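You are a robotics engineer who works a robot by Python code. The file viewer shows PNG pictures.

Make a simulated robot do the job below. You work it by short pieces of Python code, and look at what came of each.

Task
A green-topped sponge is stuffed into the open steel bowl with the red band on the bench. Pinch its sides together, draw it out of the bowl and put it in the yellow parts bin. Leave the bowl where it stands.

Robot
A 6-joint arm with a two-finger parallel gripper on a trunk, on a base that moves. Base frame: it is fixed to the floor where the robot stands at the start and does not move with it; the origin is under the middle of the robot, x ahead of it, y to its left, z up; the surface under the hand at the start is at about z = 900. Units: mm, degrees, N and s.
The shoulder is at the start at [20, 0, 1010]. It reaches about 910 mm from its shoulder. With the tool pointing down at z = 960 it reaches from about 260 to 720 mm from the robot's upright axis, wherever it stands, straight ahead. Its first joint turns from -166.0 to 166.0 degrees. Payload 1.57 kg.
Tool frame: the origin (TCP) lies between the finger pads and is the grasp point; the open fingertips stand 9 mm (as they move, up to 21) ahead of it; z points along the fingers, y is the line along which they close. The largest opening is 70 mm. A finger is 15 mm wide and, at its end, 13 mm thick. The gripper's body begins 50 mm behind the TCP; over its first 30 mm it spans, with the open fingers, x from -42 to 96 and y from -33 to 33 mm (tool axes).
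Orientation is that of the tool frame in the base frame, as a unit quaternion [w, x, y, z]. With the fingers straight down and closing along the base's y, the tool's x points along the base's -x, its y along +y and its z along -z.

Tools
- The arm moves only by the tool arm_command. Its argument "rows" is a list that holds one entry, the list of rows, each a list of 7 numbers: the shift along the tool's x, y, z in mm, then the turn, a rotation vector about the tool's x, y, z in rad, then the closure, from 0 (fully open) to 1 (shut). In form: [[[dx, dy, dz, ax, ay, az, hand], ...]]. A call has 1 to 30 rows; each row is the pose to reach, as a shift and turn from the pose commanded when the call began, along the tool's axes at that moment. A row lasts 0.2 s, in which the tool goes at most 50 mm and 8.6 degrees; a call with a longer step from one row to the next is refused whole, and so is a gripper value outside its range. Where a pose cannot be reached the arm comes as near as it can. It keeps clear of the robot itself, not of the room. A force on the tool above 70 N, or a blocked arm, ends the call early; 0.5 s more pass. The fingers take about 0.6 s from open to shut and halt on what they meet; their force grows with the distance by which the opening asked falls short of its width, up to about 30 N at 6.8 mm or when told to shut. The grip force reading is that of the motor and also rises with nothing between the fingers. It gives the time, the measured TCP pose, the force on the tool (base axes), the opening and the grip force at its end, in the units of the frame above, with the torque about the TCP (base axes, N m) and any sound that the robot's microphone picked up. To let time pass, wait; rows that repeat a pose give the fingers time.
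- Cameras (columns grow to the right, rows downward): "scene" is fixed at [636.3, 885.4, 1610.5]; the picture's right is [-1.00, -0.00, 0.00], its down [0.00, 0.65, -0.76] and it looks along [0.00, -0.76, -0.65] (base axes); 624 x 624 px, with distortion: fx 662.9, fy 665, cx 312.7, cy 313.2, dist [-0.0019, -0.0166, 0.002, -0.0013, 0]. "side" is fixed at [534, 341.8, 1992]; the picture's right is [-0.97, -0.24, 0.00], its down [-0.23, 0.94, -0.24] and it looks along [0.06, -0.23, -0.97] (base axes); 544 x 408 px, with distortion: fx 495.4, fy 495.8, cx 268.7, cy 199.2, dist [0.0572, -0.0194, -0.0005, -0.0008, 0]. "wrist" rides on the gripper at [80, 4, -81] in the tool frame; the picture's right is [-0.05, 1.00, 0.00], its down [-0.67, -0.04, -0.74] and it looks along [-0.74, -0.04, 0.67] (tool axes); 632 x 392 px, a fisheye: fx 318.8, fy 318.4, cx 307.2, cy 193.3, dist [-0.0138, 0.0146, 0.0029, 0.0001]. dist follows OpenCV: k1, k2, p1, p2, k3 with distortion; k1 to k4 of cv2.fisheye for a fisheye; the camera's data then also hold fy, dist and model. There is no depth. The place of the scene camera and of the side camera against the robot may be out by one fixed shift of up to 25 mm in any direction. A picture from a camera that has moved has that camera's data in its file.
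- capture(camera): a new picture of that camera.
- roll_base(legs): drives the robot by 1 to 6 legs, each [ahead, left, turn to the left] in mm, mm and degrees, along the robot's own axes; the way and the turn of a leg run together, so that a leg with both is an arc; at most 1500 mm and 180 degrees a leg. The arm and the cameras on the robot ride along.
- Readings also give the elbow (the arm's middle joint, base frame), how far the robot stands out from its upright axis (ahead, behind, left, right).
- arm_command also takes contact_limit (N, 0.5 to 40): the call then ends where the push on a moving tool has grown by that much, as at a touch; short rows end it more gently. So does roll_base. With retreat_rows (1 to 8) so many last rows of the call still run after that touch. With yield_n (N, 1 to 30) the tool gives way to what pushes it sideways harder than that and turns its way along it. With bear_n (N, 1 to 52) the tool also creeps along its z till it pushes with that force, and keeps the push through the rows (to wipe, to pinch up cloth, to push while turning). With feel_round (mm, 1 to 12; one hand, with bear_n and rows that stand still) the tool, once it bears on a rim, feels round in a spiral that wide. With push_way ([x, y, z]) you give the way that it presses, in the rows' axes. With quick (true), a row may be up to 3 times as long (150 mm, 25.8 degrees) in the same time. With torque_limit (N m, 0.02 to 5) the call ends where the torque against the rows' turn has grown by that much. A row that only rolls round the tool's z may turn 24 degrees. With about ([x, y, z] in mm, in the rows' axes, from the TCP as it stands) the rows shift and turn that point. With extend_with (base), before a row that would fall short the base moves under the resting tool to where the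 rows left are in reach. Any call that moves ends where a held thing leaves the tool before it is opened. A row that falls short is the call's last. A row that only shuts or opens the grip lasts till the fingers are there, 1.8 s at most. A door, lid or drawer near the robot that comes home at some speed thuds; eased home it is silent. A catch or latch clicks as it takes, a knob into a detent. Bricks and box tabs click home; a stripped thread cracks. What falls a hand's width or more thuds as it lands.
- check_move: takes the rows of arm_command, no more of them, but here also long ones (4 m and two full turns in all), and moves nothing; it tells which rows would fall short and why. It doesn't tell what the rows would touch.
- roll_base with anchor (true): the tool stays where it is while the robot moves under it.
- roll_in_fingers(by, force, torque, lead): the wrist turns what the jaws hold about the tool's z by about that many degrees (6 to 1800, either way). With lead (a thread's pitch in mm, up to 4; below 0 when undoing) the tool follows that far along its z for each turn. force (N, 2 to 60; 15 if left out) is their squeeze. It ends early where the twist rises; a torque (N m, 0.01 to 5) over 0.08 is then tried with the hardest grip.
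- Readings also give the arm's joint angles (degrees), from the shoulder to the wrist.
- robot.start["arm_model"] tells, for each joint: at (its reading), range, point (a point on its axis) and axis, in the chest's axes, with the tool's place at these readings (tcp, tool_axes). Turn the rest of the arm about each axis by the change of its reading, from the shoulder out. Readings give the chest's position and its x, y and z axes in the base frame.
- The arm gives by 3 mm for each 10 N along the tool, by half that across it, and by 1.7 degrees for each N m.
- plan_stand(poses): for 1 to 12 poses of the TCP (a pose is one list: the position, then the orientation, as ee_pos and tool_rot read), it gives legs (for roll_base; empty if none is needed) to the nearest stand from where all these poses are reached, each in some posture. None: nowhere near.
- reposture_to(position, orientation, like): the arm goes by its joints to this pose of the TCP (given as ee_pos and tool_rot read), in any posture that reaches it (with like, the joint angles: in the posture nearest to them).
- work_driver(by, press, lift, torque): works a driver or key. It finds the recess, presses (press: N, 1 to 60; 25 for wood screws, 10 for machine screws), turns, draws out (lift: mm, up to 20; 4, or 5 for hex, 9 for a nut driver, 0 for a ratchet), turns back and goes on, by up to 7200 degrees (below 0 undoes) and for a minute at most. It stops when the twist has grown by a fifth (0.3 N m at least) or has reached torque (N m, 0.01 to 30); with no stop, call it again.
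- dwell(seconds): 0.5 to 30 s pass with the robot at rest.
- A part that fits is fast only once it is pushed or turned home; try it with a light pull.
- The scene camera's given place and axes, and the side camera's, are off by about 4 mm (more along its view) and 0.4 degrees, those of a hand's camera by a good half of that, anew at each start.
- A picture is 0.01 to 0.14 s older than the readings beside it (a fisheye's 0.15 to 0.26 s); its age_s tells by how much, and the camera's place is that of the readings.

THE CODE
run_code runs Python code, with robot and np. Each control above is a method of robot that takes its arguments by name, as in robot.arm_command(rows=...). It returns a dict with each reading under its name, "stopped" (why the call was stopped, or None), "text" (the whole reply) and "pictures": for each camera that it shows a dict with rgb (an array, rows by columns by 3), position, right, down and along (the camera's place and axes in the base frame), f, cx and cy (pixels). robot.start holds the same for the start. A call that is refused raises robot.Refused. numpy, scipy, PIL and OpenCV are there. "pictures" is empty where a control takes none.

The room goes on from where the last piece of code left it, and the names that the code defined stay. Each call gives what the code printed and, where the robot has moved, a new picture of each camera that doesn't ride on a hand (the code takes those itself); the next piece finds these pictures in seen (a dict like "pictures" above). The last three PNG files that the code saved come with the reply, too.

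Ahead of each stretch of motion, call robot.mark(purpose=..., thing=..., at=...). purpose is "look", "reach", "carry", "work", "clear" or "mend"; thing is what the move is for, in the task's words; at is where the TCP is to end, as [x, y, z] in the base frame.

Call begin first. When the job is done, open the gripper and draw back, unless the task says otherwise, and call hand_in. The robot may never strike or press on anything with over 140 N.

Request:
begin()

```text
The code runs in /workdir/runs/start0.
clock: 0.0
ee_pos: [377.4, -202.4, 1213.8]
tool_rot: [0.0, 0.0, 1.0, -0.001]
contact_force: [0.4, 0.0, -0.5]
moment: [0.01, 0.01, 0.0]
grip_width: 69.5
grip_force: 0.2
joint angles: [29.5, 2.3, 0.0, 88.1, 0.0, 89.6, -29.5]
elbow: [65.9, -23.4, 1368.9]
robot x, y, heading: [-0.4, -1.8, 0.1]
stands out: [431.0, 363.0, 322.0, 322.0]
chest position: [1.5, 0.3, 1008.7]
chest axes: [[1.0, 0.0, -0.0008], [0.0, 1.0, -0.0001], [0.0008, 0.0001, 1.0]]
at 0 s; pictures: scene, side
```

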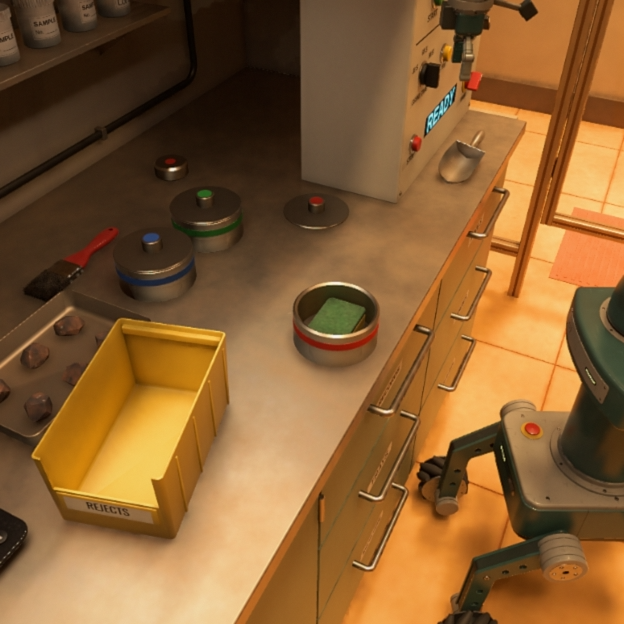

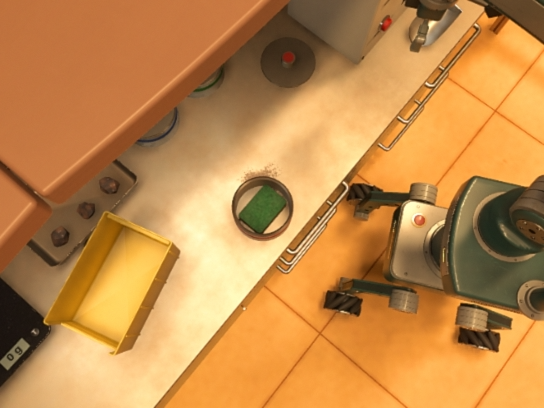

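```python
import cv2
from PIL import Image
S=robot.start
print({k:v for k,v in S.items() if k not in('pictures','text')})
for k,p in S['pictures'].items():
    print(k,{a:b for a,b in p.items() if a!='rgb'})
def crop(p,box,s,name):
    im=Image.fromarray(p['rgb']).crop(box)
    im=im.resize((im.width*s,im.height*s),Image.BICUBIC); im.save(name)
crop(S['pictures']['scene'],(280,265,400,385),8,'a.png')
crop(S['pictures']['side'],(215,160,315,260),9,'b.png')
w=robot.capture(camera='wrist')
print(w.keys())
p=w['pictures']['wrist']; print({a:b for a,b in p.items() if a!='rgb'})
Image.fromarray(p['rgb']).save('w.png')
```

```text
{'stopped': None, 'clock': 0.0, 'ee_pos': [377.4, -202.4, 1213.8], 'tool_rot': [0.0, 0.0, 1.0, -0.001], 'contact_force': [0.4, 0.0, -0.5], 'moment': [0.01, 0.01, 0.0], 'grip_width': 69.5, 'grip_force': 0.2, 'joint angles': [29.5, 2.3, 0.0, 88.1, 0.0, 89.6, -29.5], 'elbow': [65.9, -23.4, 1368.9], 'robot x, y, heading': [-0.4, -1.8, 0.1], 'stands out': [431.0, 363.0, 322.0, 322.0], 'chest position': [1.5, 0.3, 1008.7], 'chest axes': [[1.0, 0.0, -0.0008], [0.0, 1.0, -0.0001], [0.0008, 0.0001, 1.0]], 'arm_model': {'at': [29.5, 2.26, 0.0, 88.09, 0.0, 89.62, -29.5], 'range': [[-164.0, 164.0], [-84.0, 118.0], [0.0, 0.0], [2.0, 147.0], [-164.0, 164.0], [-115.0, 115.0], [-172.0, 172.0]], 'point': [[19.3, -0.1, -166.4], [19.2, -0.1, 1.1], [22.8, -2.2, 109.7], [64.4, -25.9, 361.5], [164.3, -82.4, 398.9], [376.0, -202.3, 397.6], [376.1, -202.3, 327.6]], 'axis': [[0.0008, 0.0001, -1.0], [0.4925, 0.8703, 0.0005], [0.0, 0.0, 0.0], [0.4925, 0.8703, 0.0005], [0.8703, -0.4925, -0.0056], [0.4925, 0.8703, 0.0004], [0.0011, -0.0001, -1.0]], 'slides': [False, False, False, False, False, False, False], 'tcp': [376.3, -202.3, 206.5], 'tool_axes': [[-1.0, 0.0001, -0.0011], [0.0001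, 1.0, -0.0001], [0.0011, -0.0001, -1.0]]}}
scene {'position': array([ 636.3,  885.4, 1610.5]), 'right': array([-1.e+00, -1.e-04,  0.e+00]), 'down': array([ 0.    ,  0.6509, -0.7592]), 'along': array([ 1.000e-04, -7.592e-01, -6.509e-01]), 'f': 662.9, 'cx': 312.7, 'cy': 313.2, 'fy': 665.0, 'dist': array([-0.0019, -0.0166,  0.002 , -0.0013,  0.    ]), 'model': 'radial', 'age_s': 0.036}
wrist {'position': array([ 297.6, -197.6, 1292.9]), 'right': array([ 0.054 ,  0.9986, -0.0017]), 'down': array([ 0.6664, -0.0348,  0.7448]), 'along': array([ 0.7436, -0.0414, -0.6673]), 'f': 318.8, 'cx': 307.2, 'cy': 193.3, 'fy': 318.4, 'dist': array([-0.0138,  0.0146,  0.0029,  0.0001]), 'model': 'fisheye', 'age_s': 0.197}
side {'position': array([ 534. ,  341.8, 1992. ]), 'right': array([-0.9709, -0.2396,  0.    ]), 'down': array([-0.2328,  0.9431, -0.2374]), 'along': array([ 0.0569, -0.2305, -0.9714]), 'f': 495.4, 'cx': 268.7, 'cy': 199.2, 'fy': 495.8, 'dist': array([ 0.0572, -0.0194, -0.0005, -0.0008,  0.    ]), 'model': 'radial', 'age_s': 0.031}
dict_keys(['stopped', 'text', 'taken', 'pictures'])
{'position': array([ 297.6, -197.6, 1292.9]), 'right': array([ 0.054 ,  0.9986, -0.0017]), 'down': array([ 0.6664, -0.0348,  0.7448]), 'along': array([ 0.7436, -0.0414, -0.6673]), 'f': 318.8, 'cx': 307.2, 'cy': 193.3, 'fy': 318.4, 'dist': array([-0.0138,  0.0146,  0.0029,  0.0001]), 'model': 'fisheye', 'age_s': 0.197}
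at 0 s; pictures: a.png, b.png, w.png
```

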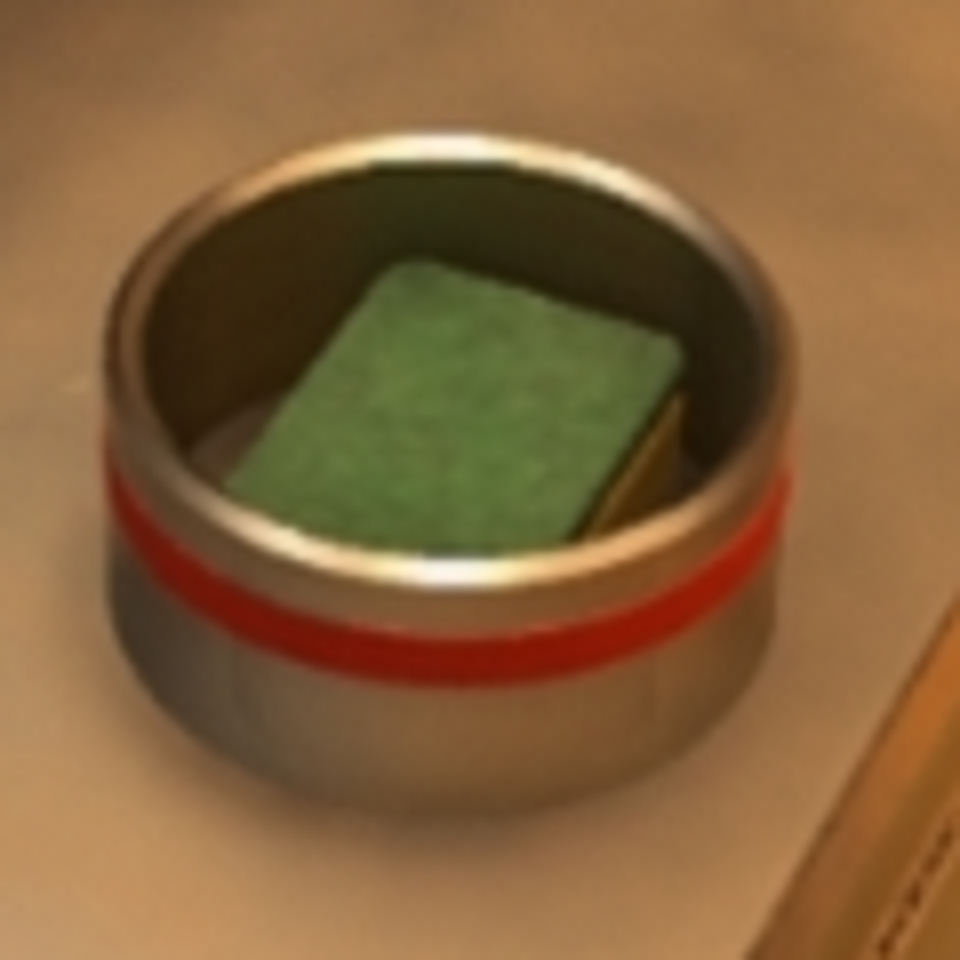

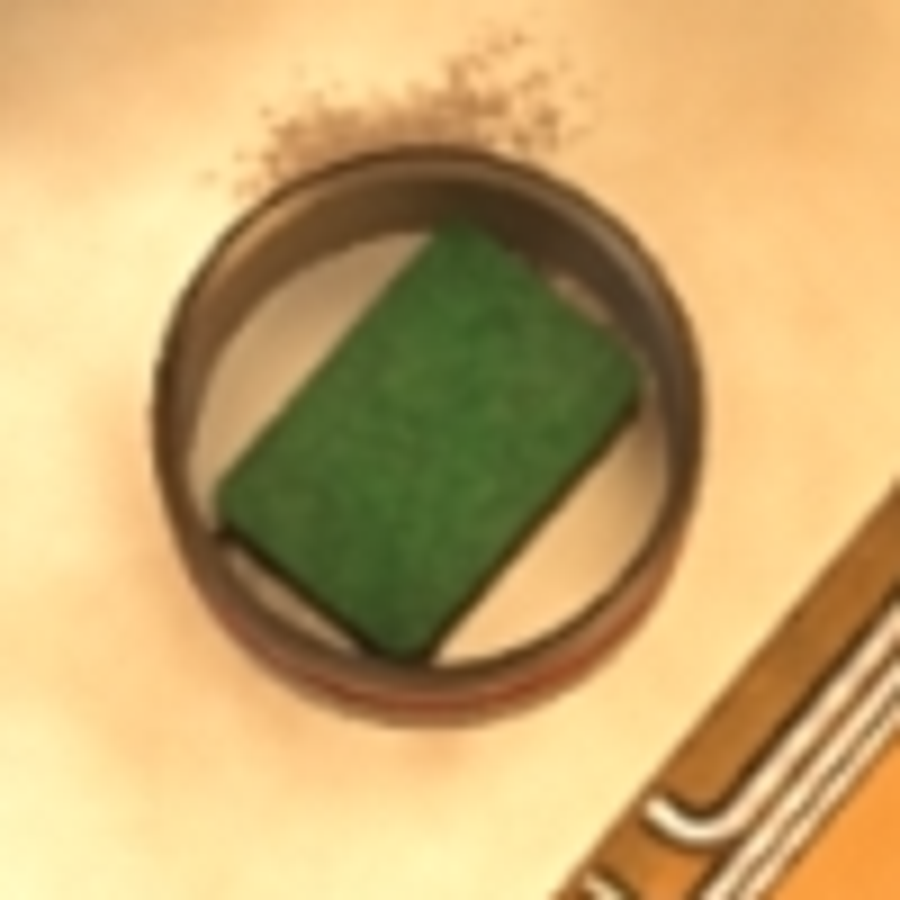

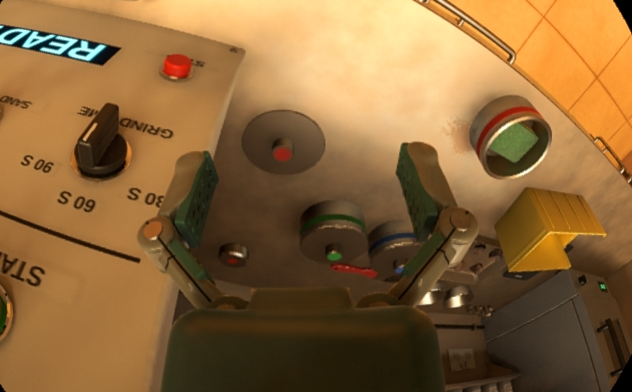

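```python
from scipy.spatial.transform import Rotation as Rot
from scipy.optimize import least_squares
def Kof(p): return np.array([[p['f'],0,p['cx']],[0,p['fy'],p['cy']],[0,0,1.]])
def Rof(p): return np.array([p['right'],p['down'],p['along']])
def ray(p,uv):
    uv=np.array(uv,float).reshape(-1,1,2)
    if p['model']=='fisheye': n=cv2.fisheye.undistortPoints(uv,Kof(p),np.array(p['dist']))
    else: n=cv2.undistortPoints(uv,Kof(p),np.array(p['dist']))
    n=n.reshape(-1,2); d=np.c_[n,np.ones(len(n))]@Rof(p)
    d/=np.linalg.norm(d,axis=1)[:,None]
    return d if len(d)>1 else d[0]
def proj(p,X):
    X=np.array(X,float).reshape(-1,3); c=(X-p['position'])@Rof(p).T
    if p['model']=='fisheye': uv=cv2.fisheye.projectPoints(c.reshape(-1,1,3),np.zeros(3),np.zeros(3),Kof(p),np.array(p['dist']))[0]
    else: uv=cv2.projectPoints(c,np.zeros(3),np.zeros(3),Kof(p),np.array(p['dist']))[0]
    return uv.reshape(-1,2)
def onz(p,uv,z):
    d=ray(p,uv); return p['position']+d*(z-p['position'][2])/d[2]
def tri(obs):
    A=np.zeros((3,3));b=np.zeros(3)
    for p,uv in obs:
        d=ray(p,uv);M=np.eye(3)-np.outer(d,d);A+=M;b+=M@p['position']
    X=np.linalg.solve(A,b)
    return X.round(1),[ (proj(p,X)[0]-uv).round(1) for p,uv in obs]
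sc=S['pictures']['scene'];sd=S['pictures']['side'];w0=p
def a2(u,v): return (280+(u+.5)/8-.5,265+(v+.5)/8-.5)
def b2(u,v): return (215+(u+.5)/9-.5,160+(v+.5)/9-.5)
print('far-left corner',tri([(sc,a2(410,250)),(sd,b2(458,208))]))
print('far-right corner',tri([(sc,a2(692,343)),(sd,b2(650,378))]))
print('rim centre',tri([(sc,a2(450,355)),(sd,b2(430,418))]))
print('lid knob',tri([(sc,(316.5,200.5)),(sd,(288.5,57.5))]),tri([(sc,(316.5,200.5)),(sd,(288.5,57.5)),(w0,(283,154))]))
crop(w0,(455,80,625,290),5,'w.png')
crop(sc,(20,300,250,550),4,'a.png')
crop(sd,(30,200,200,370),6,'b.png')
```

```text
far-left corner (array([609.5,  57.2, 937.7]), [array([-1.4, -0.2]), array([0.9, 0.4])])
far-right corner (array([554.3,  87.9, 939.1]), [array([-1.2, -0.2]), array([0.8, 0.3])])
rim centre (array([602.7, 114.6, 958.5]), [array([-1. , -0.2]), array([0.6, 0.3])])
lid knob (array([ 631.3, -258. ,  924.5]), [array([-1.2, -0.2]), array([0.9, 0.4])]) (array([ 629. , -258. ,  919.8]), [array([-0.1,  1.8]), array([1.8, 1.6]), array([-2.4,  4.4])])
at 0 s; pictures: w.png, a.png, b.png
```

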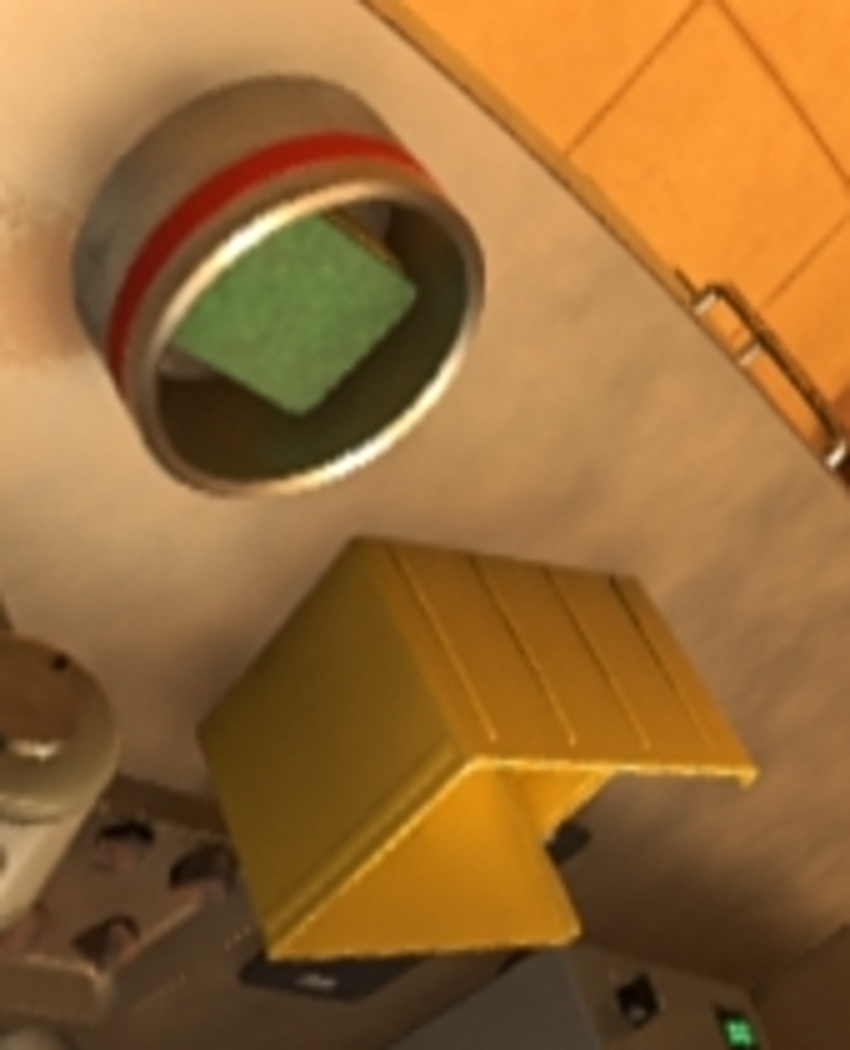

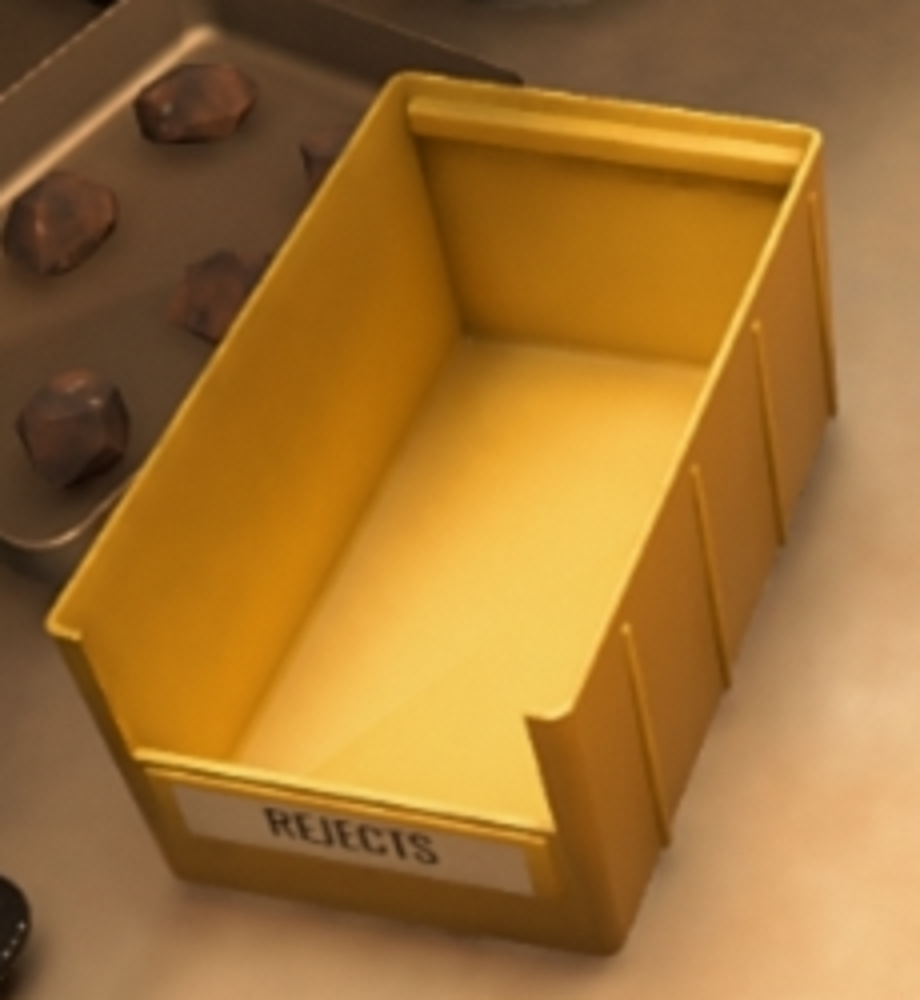

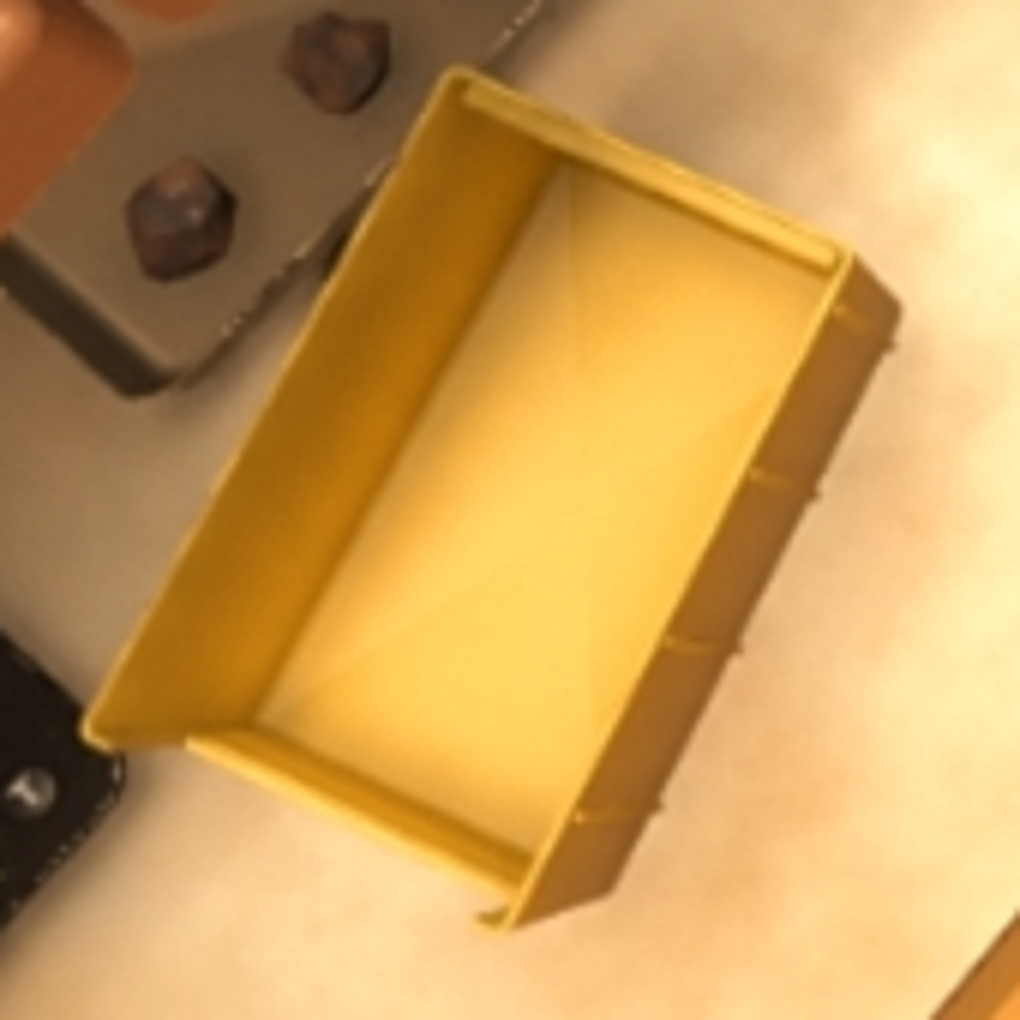

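```python
def mk(x0,y0,s): return lambda u,v:(x0+(u+.5)/s-.5,y0+(v+.5)/s-.5)
A=mk(20,300,4);B=mk(30,200,6);W=mk(455,80,5)
pts={'bin back far':(A(400,73),B(452,68),W(270,957)),'bin back near':(A(820,130),B(853,252),W(470,762)),
'bin front far':(A(48,627),B(82,733),W(578,940)),'bin front near':(A(568,717),B(510,930),W(757,772)),
'bin bot back near':(A(836,412),B(903,310),W(358,537)),'bin bot front near':(A(620,953),B(612,893),W(636,578))}
for k,(a,b,c) in pts.items():
    X,e=tri([(sc,a),(sd,b)]); print(k,X,e,'wrist err',(proj(w0,X)[0]-c).round(1))
for uv in [(458,208),(650,378),(402,680),(208,505)]:
    X=onz(sd,b2(*uv),938);print(X.round(1), (proj(w0,X)[0]-[455,80])*5)
for uv in [(152,418),(706,418),(430,143),(430,690)]:
    print(onz(sd,b2(*uv),958).round(1))
print('bowl base near',onz(sc,a2(450,815),900))
# cabinet edge
for z in (1400,1500,1600,1700,1800):
    print(z,onz(sd,(290,3),z).round(),onz(sd,(50,208),z).round())
print('bench edge',onz(sd,(155,407),900),onz(sd,(480,12),900),onz(sc,(236,622),900),onz(sc,(524,124),900))
Image.fromarray(sc['rgb']).resize((1248,1248),Image.BICUBIC).save('a.png')
Image.fromarray(sd['rgb']).resize((1088,816),Image.BICUBIC).save('b.png')
Image.fromarray((255*(w0['rgb']/255)**.6).astype('uint8')).rotate(180).resize((1264,784),Image.BICUBIC).save('w.png')
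```

```text
bin back far [ 897.4  213.8 1027.2] [array([-1.6, -0.3]), array([1.1, 0.2])] wrist err [-4.8  5.3]
bin back near [ 753.2  241.2 1026. ] [array([-1.1, -0.2]), array([0.7, 0.2])] wrist err [-4.8  7. ]
bin front far [ 940.8  441.8 1028. ] [array([-1.2, -0.2]), array([0.7, 0. ])] wrist err [-6.7  5.1]
bin front near [ 796.1  467.7 1023.5] [array([-0.6, -0.1]), array([0.3, 0.1])] wrist err [-5.8  5.2]
bin bot back near [759.2 243.6 891.8] [array([-1.3, -0.2]), array([0.8, 0.2])] wrist err [-7.1  3.4]
bin bot front near [799.  463.7 902. ] [array([-0.2, -0. ]), array([0.1, 0. ])] wrist err [-4.5  5.9]
[611.7  57.  938. ] [105.34040153 368.34540191]
[556.1  87.4 938. ] [236.12263649 234.40709761]
[596.5 173.7 938. ] [395.1746077  338.30856197]
[652.4 143.6 938. ] [272.82982477 454.93435338]
[668.4 130.1 958. ]
[540.5  98.5 958. ]
[620.7  48.2 958. ]
[588.3 177.7 958. ]
bowl base near [601.58820571 179.43103242 900.        ]
1400 [ 606.  -70. 1400.] [ 823.  276. 1400.]
1500 [ 594.   -0. 1500.] [ 774.  287. 1500.]
1600 [ 582.   69. 1600.] [ 726.  298. 1600.]
1700 [ 569.  139. 1700.] [ 677.  309. 1700.]
1800 [ 557.  208. 1800.] [ 628.  320. 1800.]
bench edge [718.26159183 560.85853086 900.        ] [ 206.935891   -500.92076533  900.        ] [718.0691199  561.25839999 900.        ] [ 112.72698425 -662.00066897  900.        ]
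at 0 s; pictures: a.png, b.png, w.png
```

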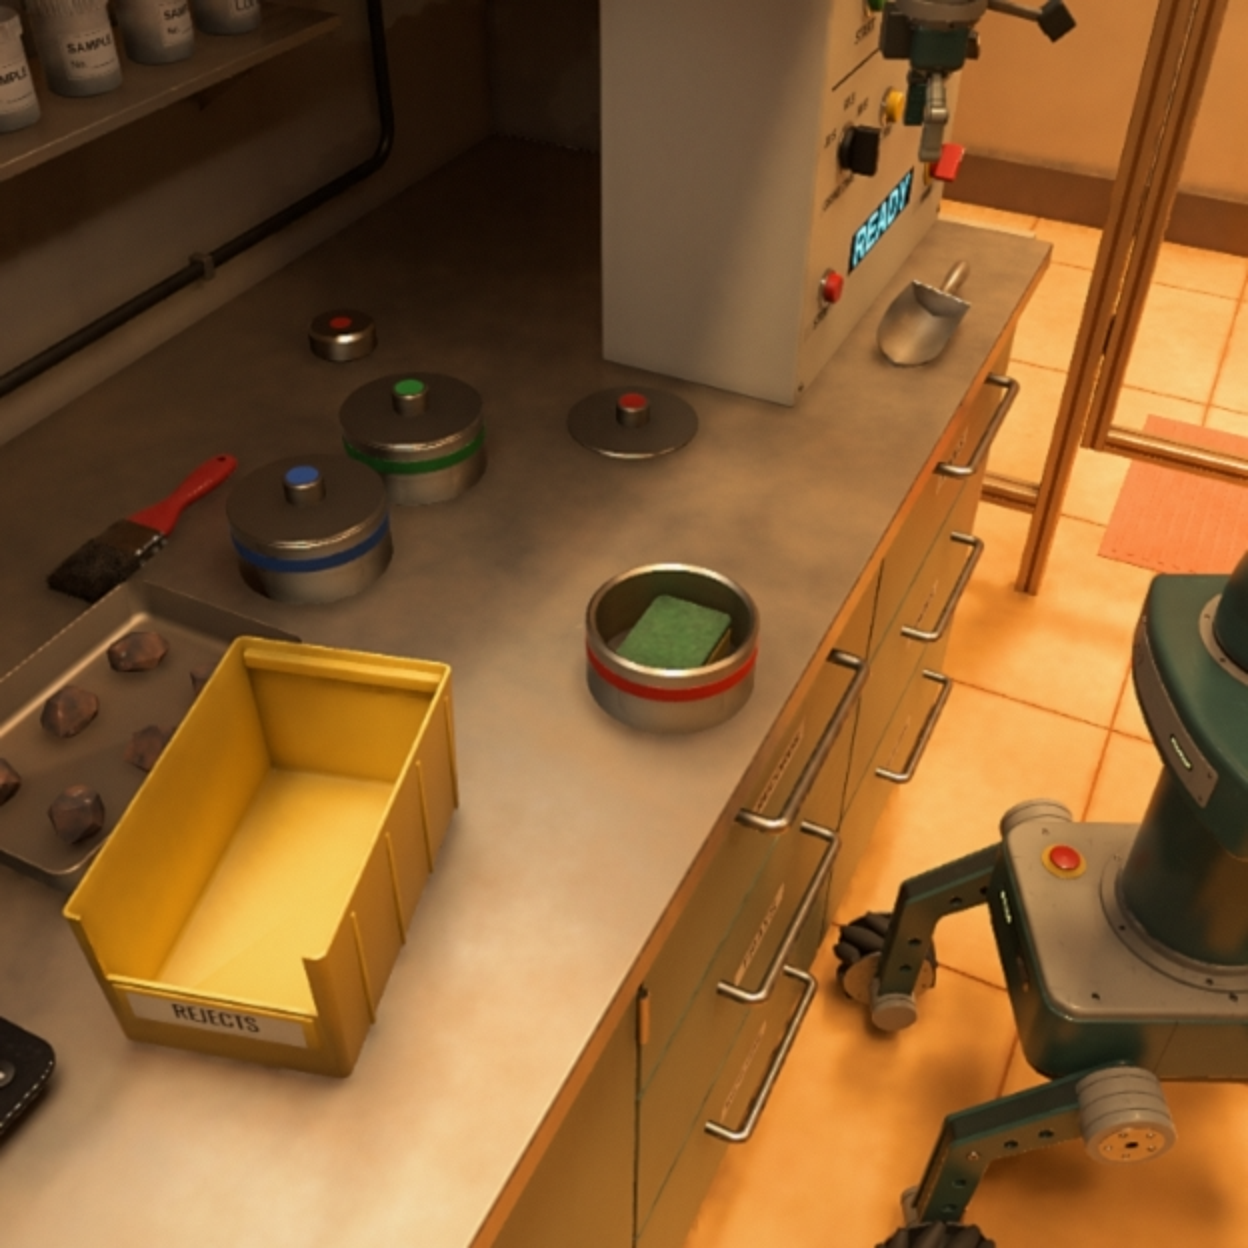

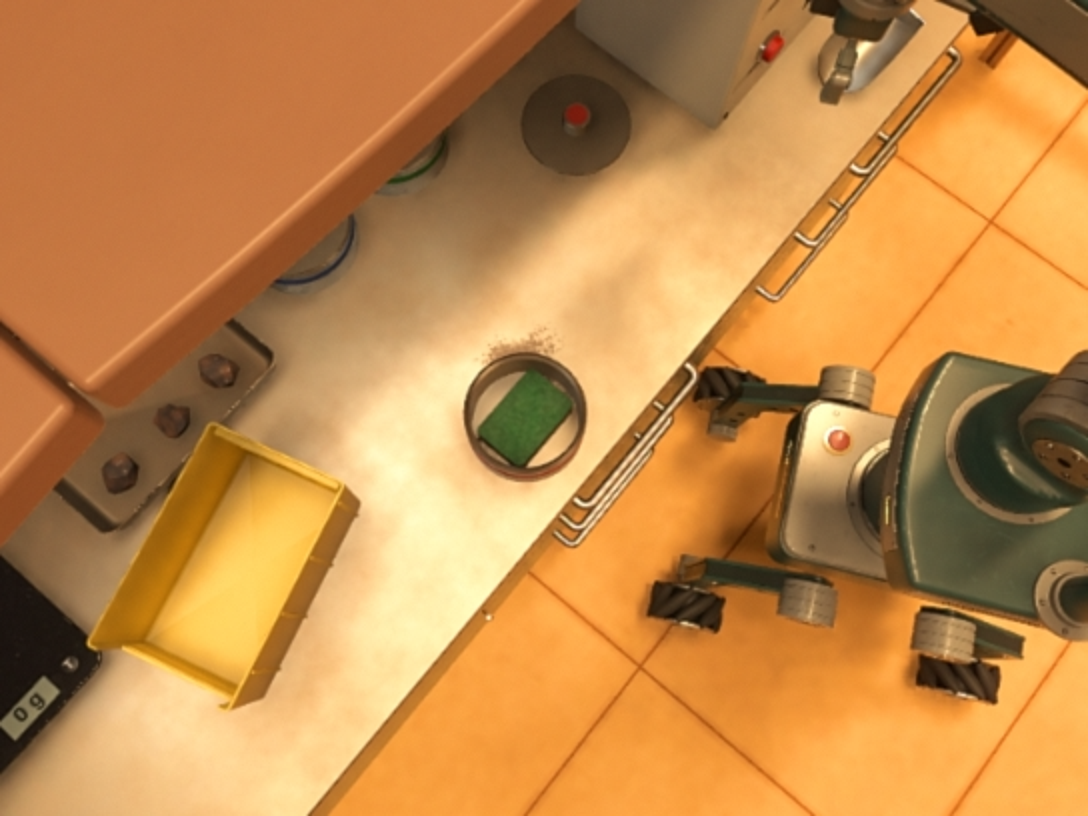

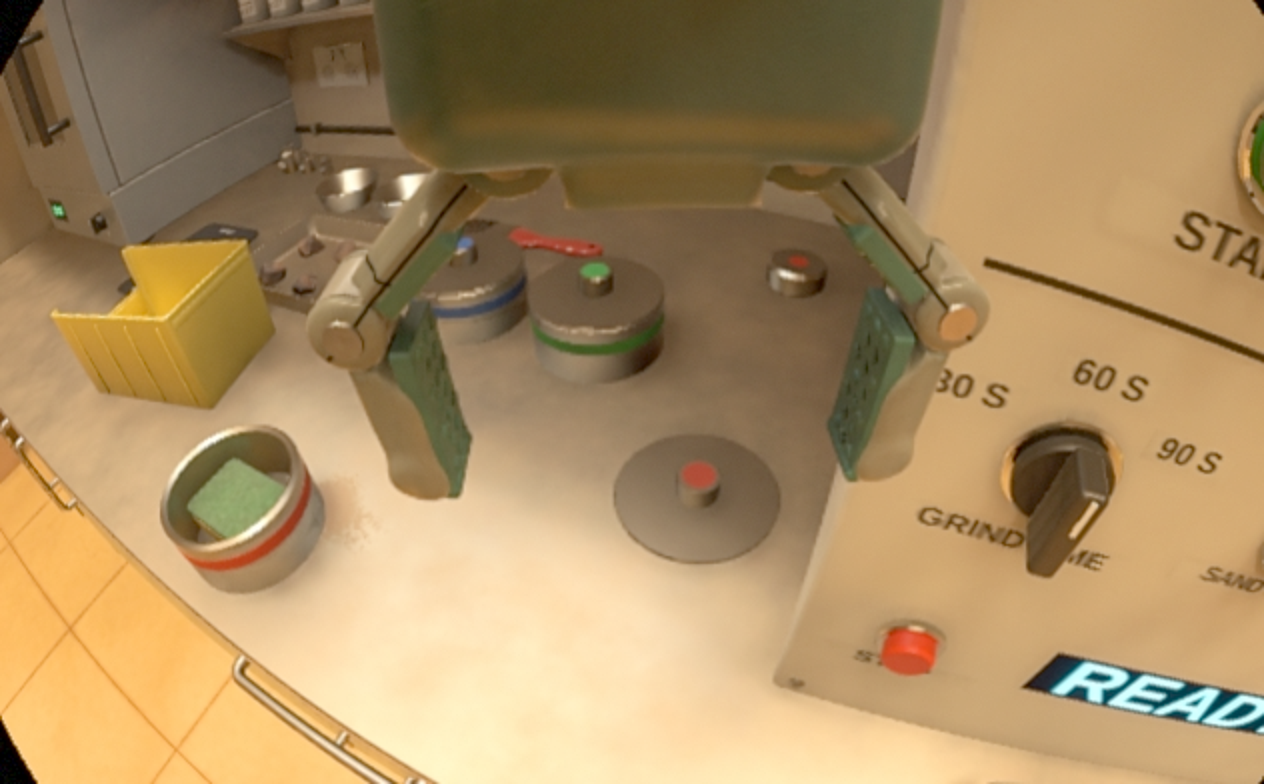

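```python
crop(sc,(430,0,550,100),8,'a.png')
crop(sd,(385,0,485,70),9,'b.png')
tcp=np.array(S['ee_pos'])
for s in(1,-1):
    X=tcp+[0,s*41,-9]; print('tip',s,(proj(sc,X)[0]-[430,0]+.5)*8,(proj(sd,X)[0]-[385,0]+.5)*9)
P=[tri([(sc,a),(sd,b)])[0] for a,b,c in pts.values()];U=[c for a,b,c in pts.values()]
P+= [np.array([631.3,-258,924.5]),np.array([596.5,173.7,938]),np.array([652.4,143.6,938])];U+=[(283,154),W(420,292),W(300,418)]
for a,b,c in [((396.5,202),(358,63),(245,49)),((416.5,143.5),(387.5,23),(177.5,65))]:
    X,e=tri([(sc,a),(sd,b)]);print(X,e);P.append(X);U.append(c)
P=np.array(P);U=np.array(U)
r=least_squares(lambda s:(proj(w0,P+s)-U).ravel(),np.zeros(3));print(r.x,r.fun.round(1))
print('wheels',tri([(sc,(440,480)),(sd,(364,195))]),onz(sd,(342,303),70),onz(sd,(479,340),70),onz(sd,(348,188),70))
print('handles',tri([(sc,(385,413)),(sd,(347,185))]),tri([(sc,(385,413)),(sd,(294,252))]),tri([(sc,(368,567)),(sd,(286,272))]))
def quat(yaw):
    q=(Rot.from_euler('z',yaw,degrees=True)*Rot.from_quat([0,1,0,0])).as_quat();return [q[3],q[0],q[1],q[2]]
print(robot.plan_stand(poses=[[603,115,930]+quat(63),[603,115,1080]+quat(63),[850,360,1085]+quat(79),[850,360,930]+quat(79)]))
```

```text
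tip 1 [357.79535962 641.12589709] [364.64868466 498.73863491]
tip -1 [285.66995226 492.99502375] [438.4310765  129.86181826]
[ 466.5 -299.5  896.1] [array([-1.4, -0.2]), array([1.1, 0.4])]
[ 429.4 -348.3 1002.1] [array([-1.1, -0.1]), array([0.9, 0.4])]
[-13.12830387   8.96801617  -4.11755884] [ 0.2  0.4  0.7  1.  -2.4  0.9 -1.4  0.2 -2.5 -2.2 -0.6  1.2  2.6 -0.8
  0.9  2.4  0.5  0.9 -0.8  0.2 -0.5 -2.7]
wheels (array([ 275.9, -233.4,   31.8]), [array([-0.1, -0. ]), array([0., 0.])]) [279.97322239 211.89317392  70.        ] [-235.79837643  218.96028515   70.        ] [ 348.78827598 -235.32176519   70.        ]
handles (array([ 427.4, -141.5,  422.1]), [array([16.9,  0.4]), array([-11.6,  -3.5])]) (array([515.5, 168.4, 781.1]), [array([1.6, 0.2]), array([-1. , -0.4])]) (array([517.5, 172.1, 297.7]), [array([1. , 0.2]), array([-0.6, -0.3])])
{'stopped': None, 'text': 'legs: [[300.0, 525.0, 0.0], [0.0, 0.0, -15.0]]', 'legs': [[300.0, 525.0, 0.0], [0.0, 0.0, -15.0]], 'pictures': {}}
at 0 s; pictures: scene, side, a.png, b.png
```

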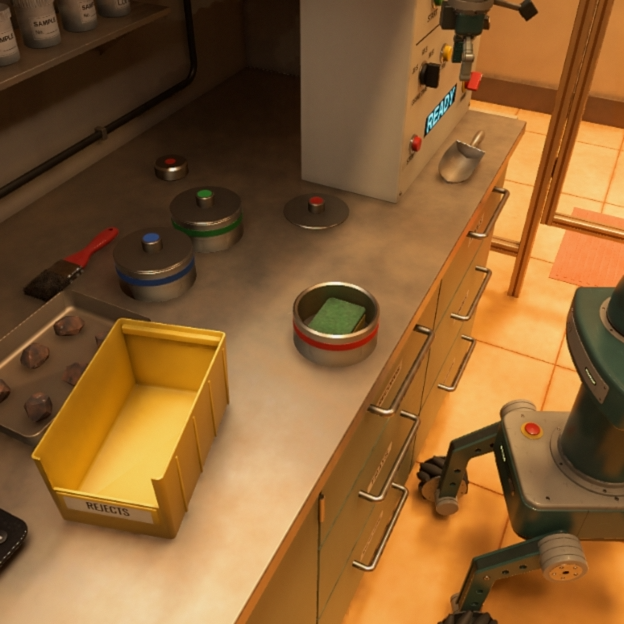

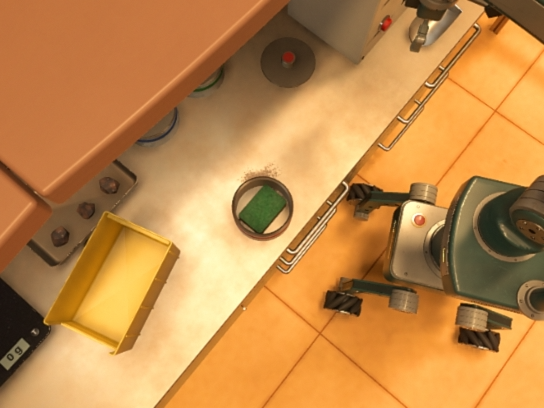

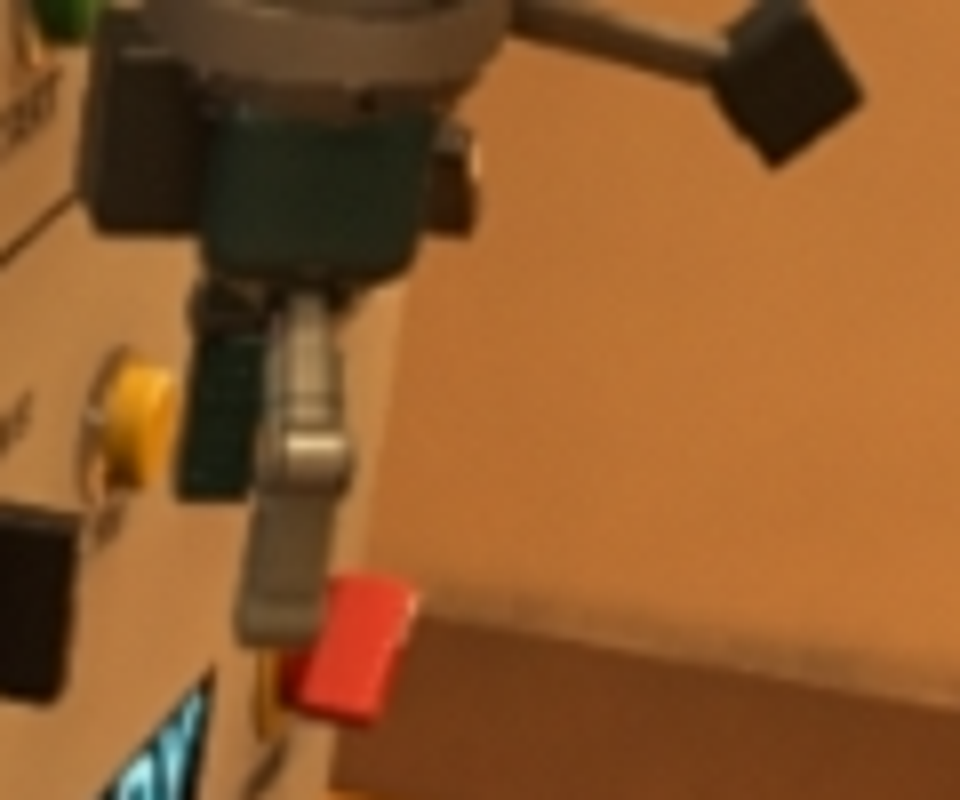

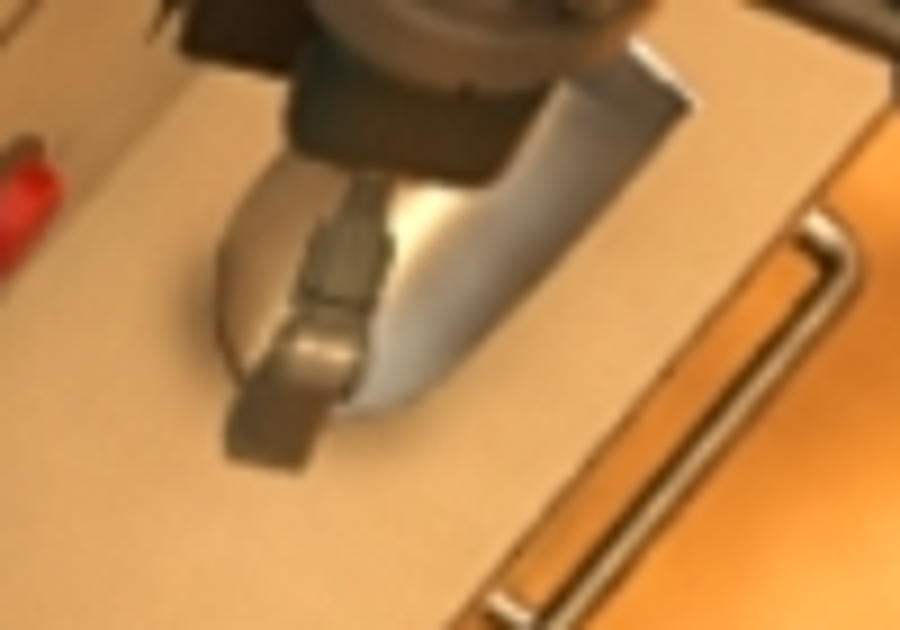

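```python
SH=np.array([-14,9,-4.])
robot.mark(purpose='reach',thing='green-topped sponge',at=[517,97,1214])
r=robot.roll_base(legs=[[153,415,-15]])
print(r['text'])
w1=robot.capture(camera='wrist')['pictures']['wrist']
Image.fromarray(w1['rgb']).resize((1264,784),Image.BICUBIC).save('w.png')
```

```text
clock: 3.2
ee_pos: [518.2, 96.9, 1213.8]
tool_rot: [-0.001, 0.135, 0.991, -0.001]
contact_force: [0.2, -0.8, 1.0]
moment: [-0.02, 0.0, 0.0]
grip_width: 69.5
grip_force: 0.0
joint angles: [29.4, 2.2, 0.0, 88.2, 0.0, 89.6, -29.5]
elbow: [264.2, 348.6, 1369.6]
robot x, y, heading: [206.1, 393.9, -15.4]
stands out: [431.0, 370.0, 333.0, 336.0]
chest position: [208.2, 391.3, 1009.4]
chest axes: [[0.9641, -0.2654, -0.0008], [0.2654, 0.9641, -0.0002], [0.0008, 0.0, 1.0]]
at 3 s; pictures: scene, side, w.png
```

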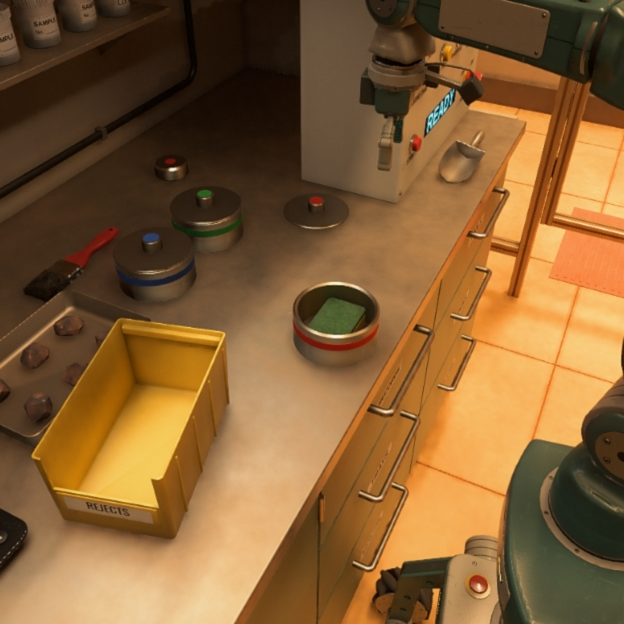

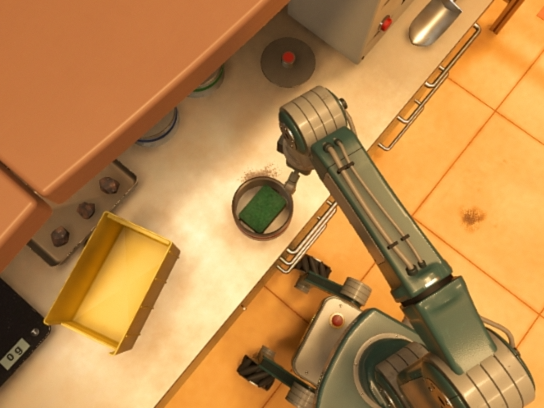

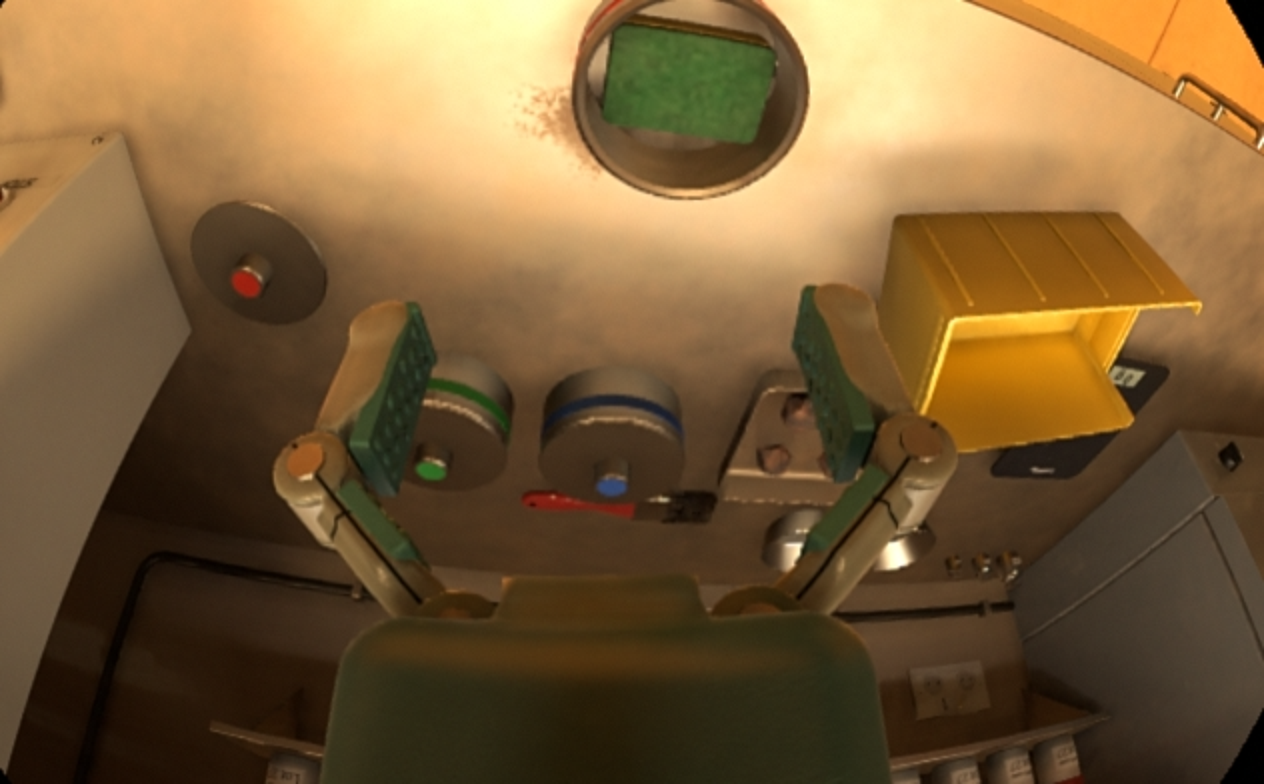

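```python
crop(w1,(275,0,415,110),8,'w.png')
sc1=seen['scene'];sd1=seen['side']
crop(sc1,(350,80,440,180),9,'a.png')
H=mk(0,0,2)
for k,(a,b,c),uv in zip(pts.keys(),pts.values(),[None,(949,320),(1134,422),(1201,304),(895,216),(1117,213)]):
    if uv: print(k,tri([(w0,c),(w1,H(*uv))]),tri([(sc,a),(sd,b)])[0])
print('lid',tri([(w0,(283,154)),(w1,H(246,283))]))
print('c3',tri([(w0,W(420,292)),(w1,H(778,50))]));print('c4',tri([(w0,W(300,418)),(w1,H(754,145))]))
for uv in [(614,22),(778,50),(754,145),(600,121)]: print(onz(w1,H(*uv),934).round(1))
```

```text
bin back near (array([ 734.3,  243.8, 1022.9]), [array([ 0., -0.]), array([ 0., -0.])]) [ 753.2  241.2 1026. ]
bin front far (array([ 919.1,  453.6, 1025. ]), [array([ 0.2, -0.6]), array([-0.1,  0.8])]) [ 940.8  441.8 1028. ]
bin front near (array([ 778.9,  476.5, 1022.1]), [array([-0. ,  0.1]), array([ 0. , -0.1])]) [ 796.1  467.7 1023.5]
bin bot back near (array([737.5, 247.6, 902.2]), [array([-0. ,  0.1]), array([ 0. , -0.1])]) [759.2 243.6 891.8]
bin bot front near (array([781.8, 472. , 897.6]), [array([-0.,  0.]), array([ 0. , -0.1])]) [799.  463.7 902. ]
lid (array([ 613.9, -252.3,  927.4]), [array([-0.1,  0.2]), array([-0. , -0.2])])
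c3 (array([575.5, 174.7, 936.9]), [array([ 0.1, -0.1]), array([-0. ,  0.2])])
c4 (array([634.3, 147.8, 936.5]), [array([ 0.1, -0.2]), array([-0. ,  0.2])])
[534.6  89.9 934. ]
[576.3 175.3 934. ]
[635.3 148.1 934. ]
[592.1  61.9 934. ]
at 3 s; pictures: w.png, a.png
```

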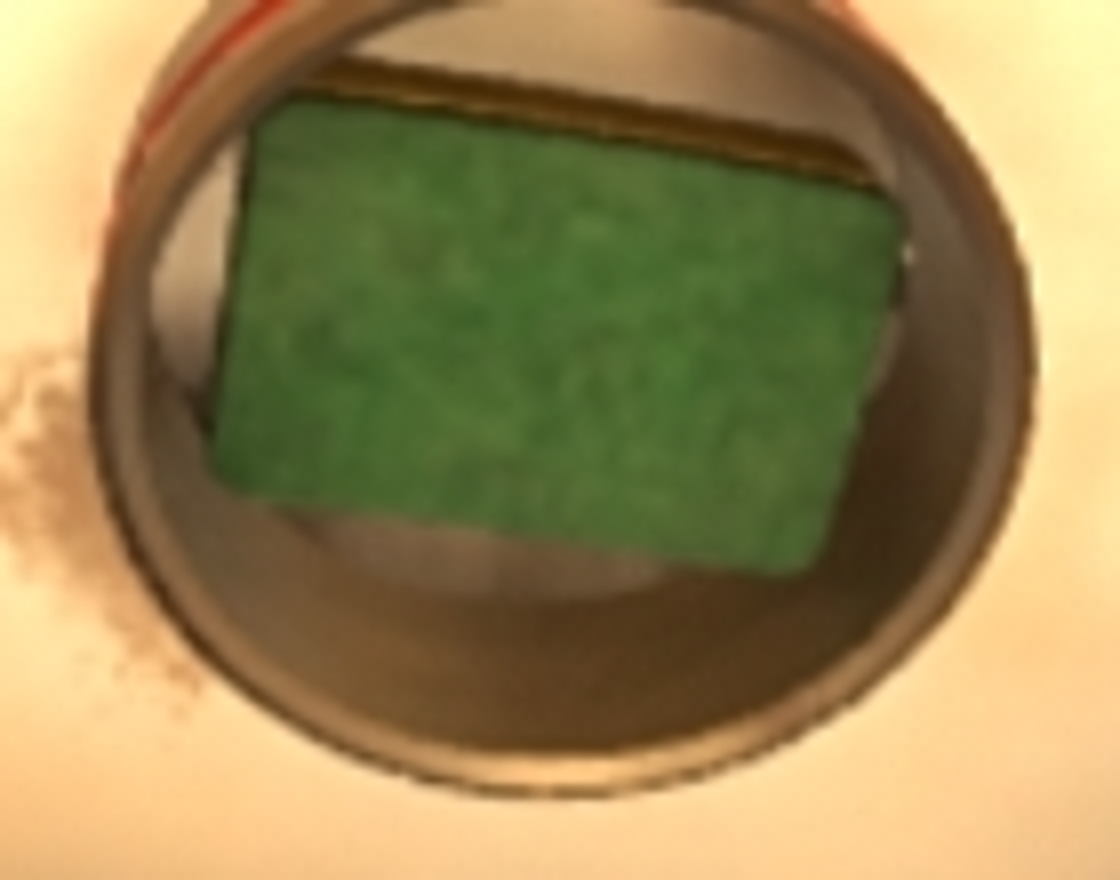

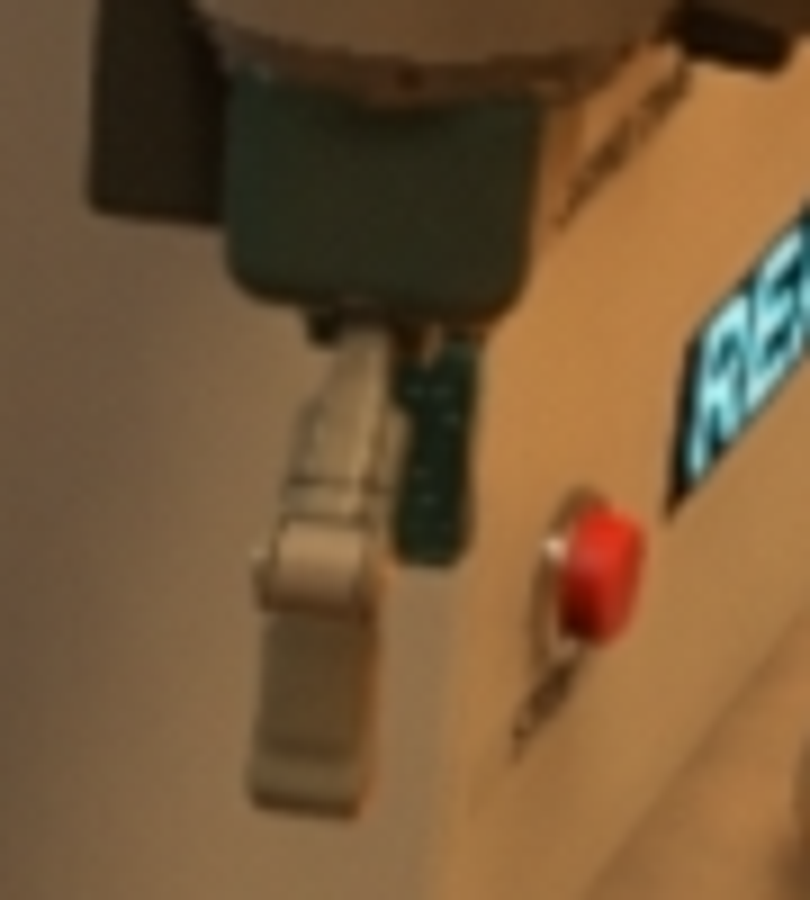

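```python
def Rq(q): return Rot.from_quat([q[1],q[2],q[3],q[0]])
def Ryaw(y): return Rot.from_euler('z',y,degrees=True)*Rot.from_quat([0,1,0,0])
cmd={'p':np.array(r['ee_pos']),'R':Rq(r['tool_rot'])}
def torows(path):
    return [[*map(float,cmd['R'].inv().apply(np.array(p)-cmd['p'])),*map(float,(cmd['R'].inv()*R).as_rotvec()),float(g)] for p,R,g in path]
def run(path,**kw):
    global r
    r=robot.arm_command(rows=[torows(path)],**kw)
    if r['stopped']: cmd.update(p=np.array(r['ee_pos']),R=Rq(r['tool_rot']))
    else: cmd.update(p=np.array(path[-1][0],float),R=path[-1][1])
    print(r['text']); return r
def ease(t): return .5*t+.5*(3*t*t-2*t**3)
def line(p,R,g,n):
    p0=cmd['p'];R0=cmd['R'];rv=(R0.inv()*R).as_rotvec()
    return [(p0+(np.array(p)-p0)*ease(i/n),R0*Rot.from_rotvec(rv*ease(i/n)),g) for i in range(1,n+1)]
def wrist(name='w.png'):
    w=robot.capture(camera='wrist')['pictures']['wrist']
    Image.fromarray(w['rgb']).resize((1264,784),Image.BICUBIC).save(name);return w
path=line([584,118.5,978],Ryaw(63.7),0,13)
print(robot.check_move(rows=[torows(path+[([584,118.5,928],Ryaw(63.7),0),([584,118.5,1080],Ryaw(63.7),0),([833,375,1085],Ryaw(79),0),([833,375,925],Ryaw(79),0)])])['text'])
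robot.mark(purpose='reach',thing='green-topped sponge',at=[584,118.5,978])
run(path)
w2=wrist()
```

```text
every row is in reach
clock: 6.7
ee_pos: [582.6, 120.3, 977.7]
tool_rot: [-0.002, -0.529, 0.848, 0.0]
contact_force: [0.3, -1.0, -0.5]
moment: [0.0, 0.0, 0.01]
grip_width: 69.5
grip_force: 0.1
joint angles: [21.4, 15.2, 0.0, 110.7, -0.2, 54.1, -100.7]
elbow: [332.9, 308.1, 1350.5]
joints allow a turn about the tool's z of: [270.0, -70.0]
robot x, y, heading: [206.1, 393.7, -15.4]
stands out: [490.0, 370.0, 333.0, 336.0]
chest position: [208.5, 391.0, 1009.4]
chest axes: [[0.9641, -0.2654, -0.001], [0.2654, 0.9641, -0.0001], [0.001, -0.0001, 1.0]]
at 7 s; pictures: scene, side, w.png
```

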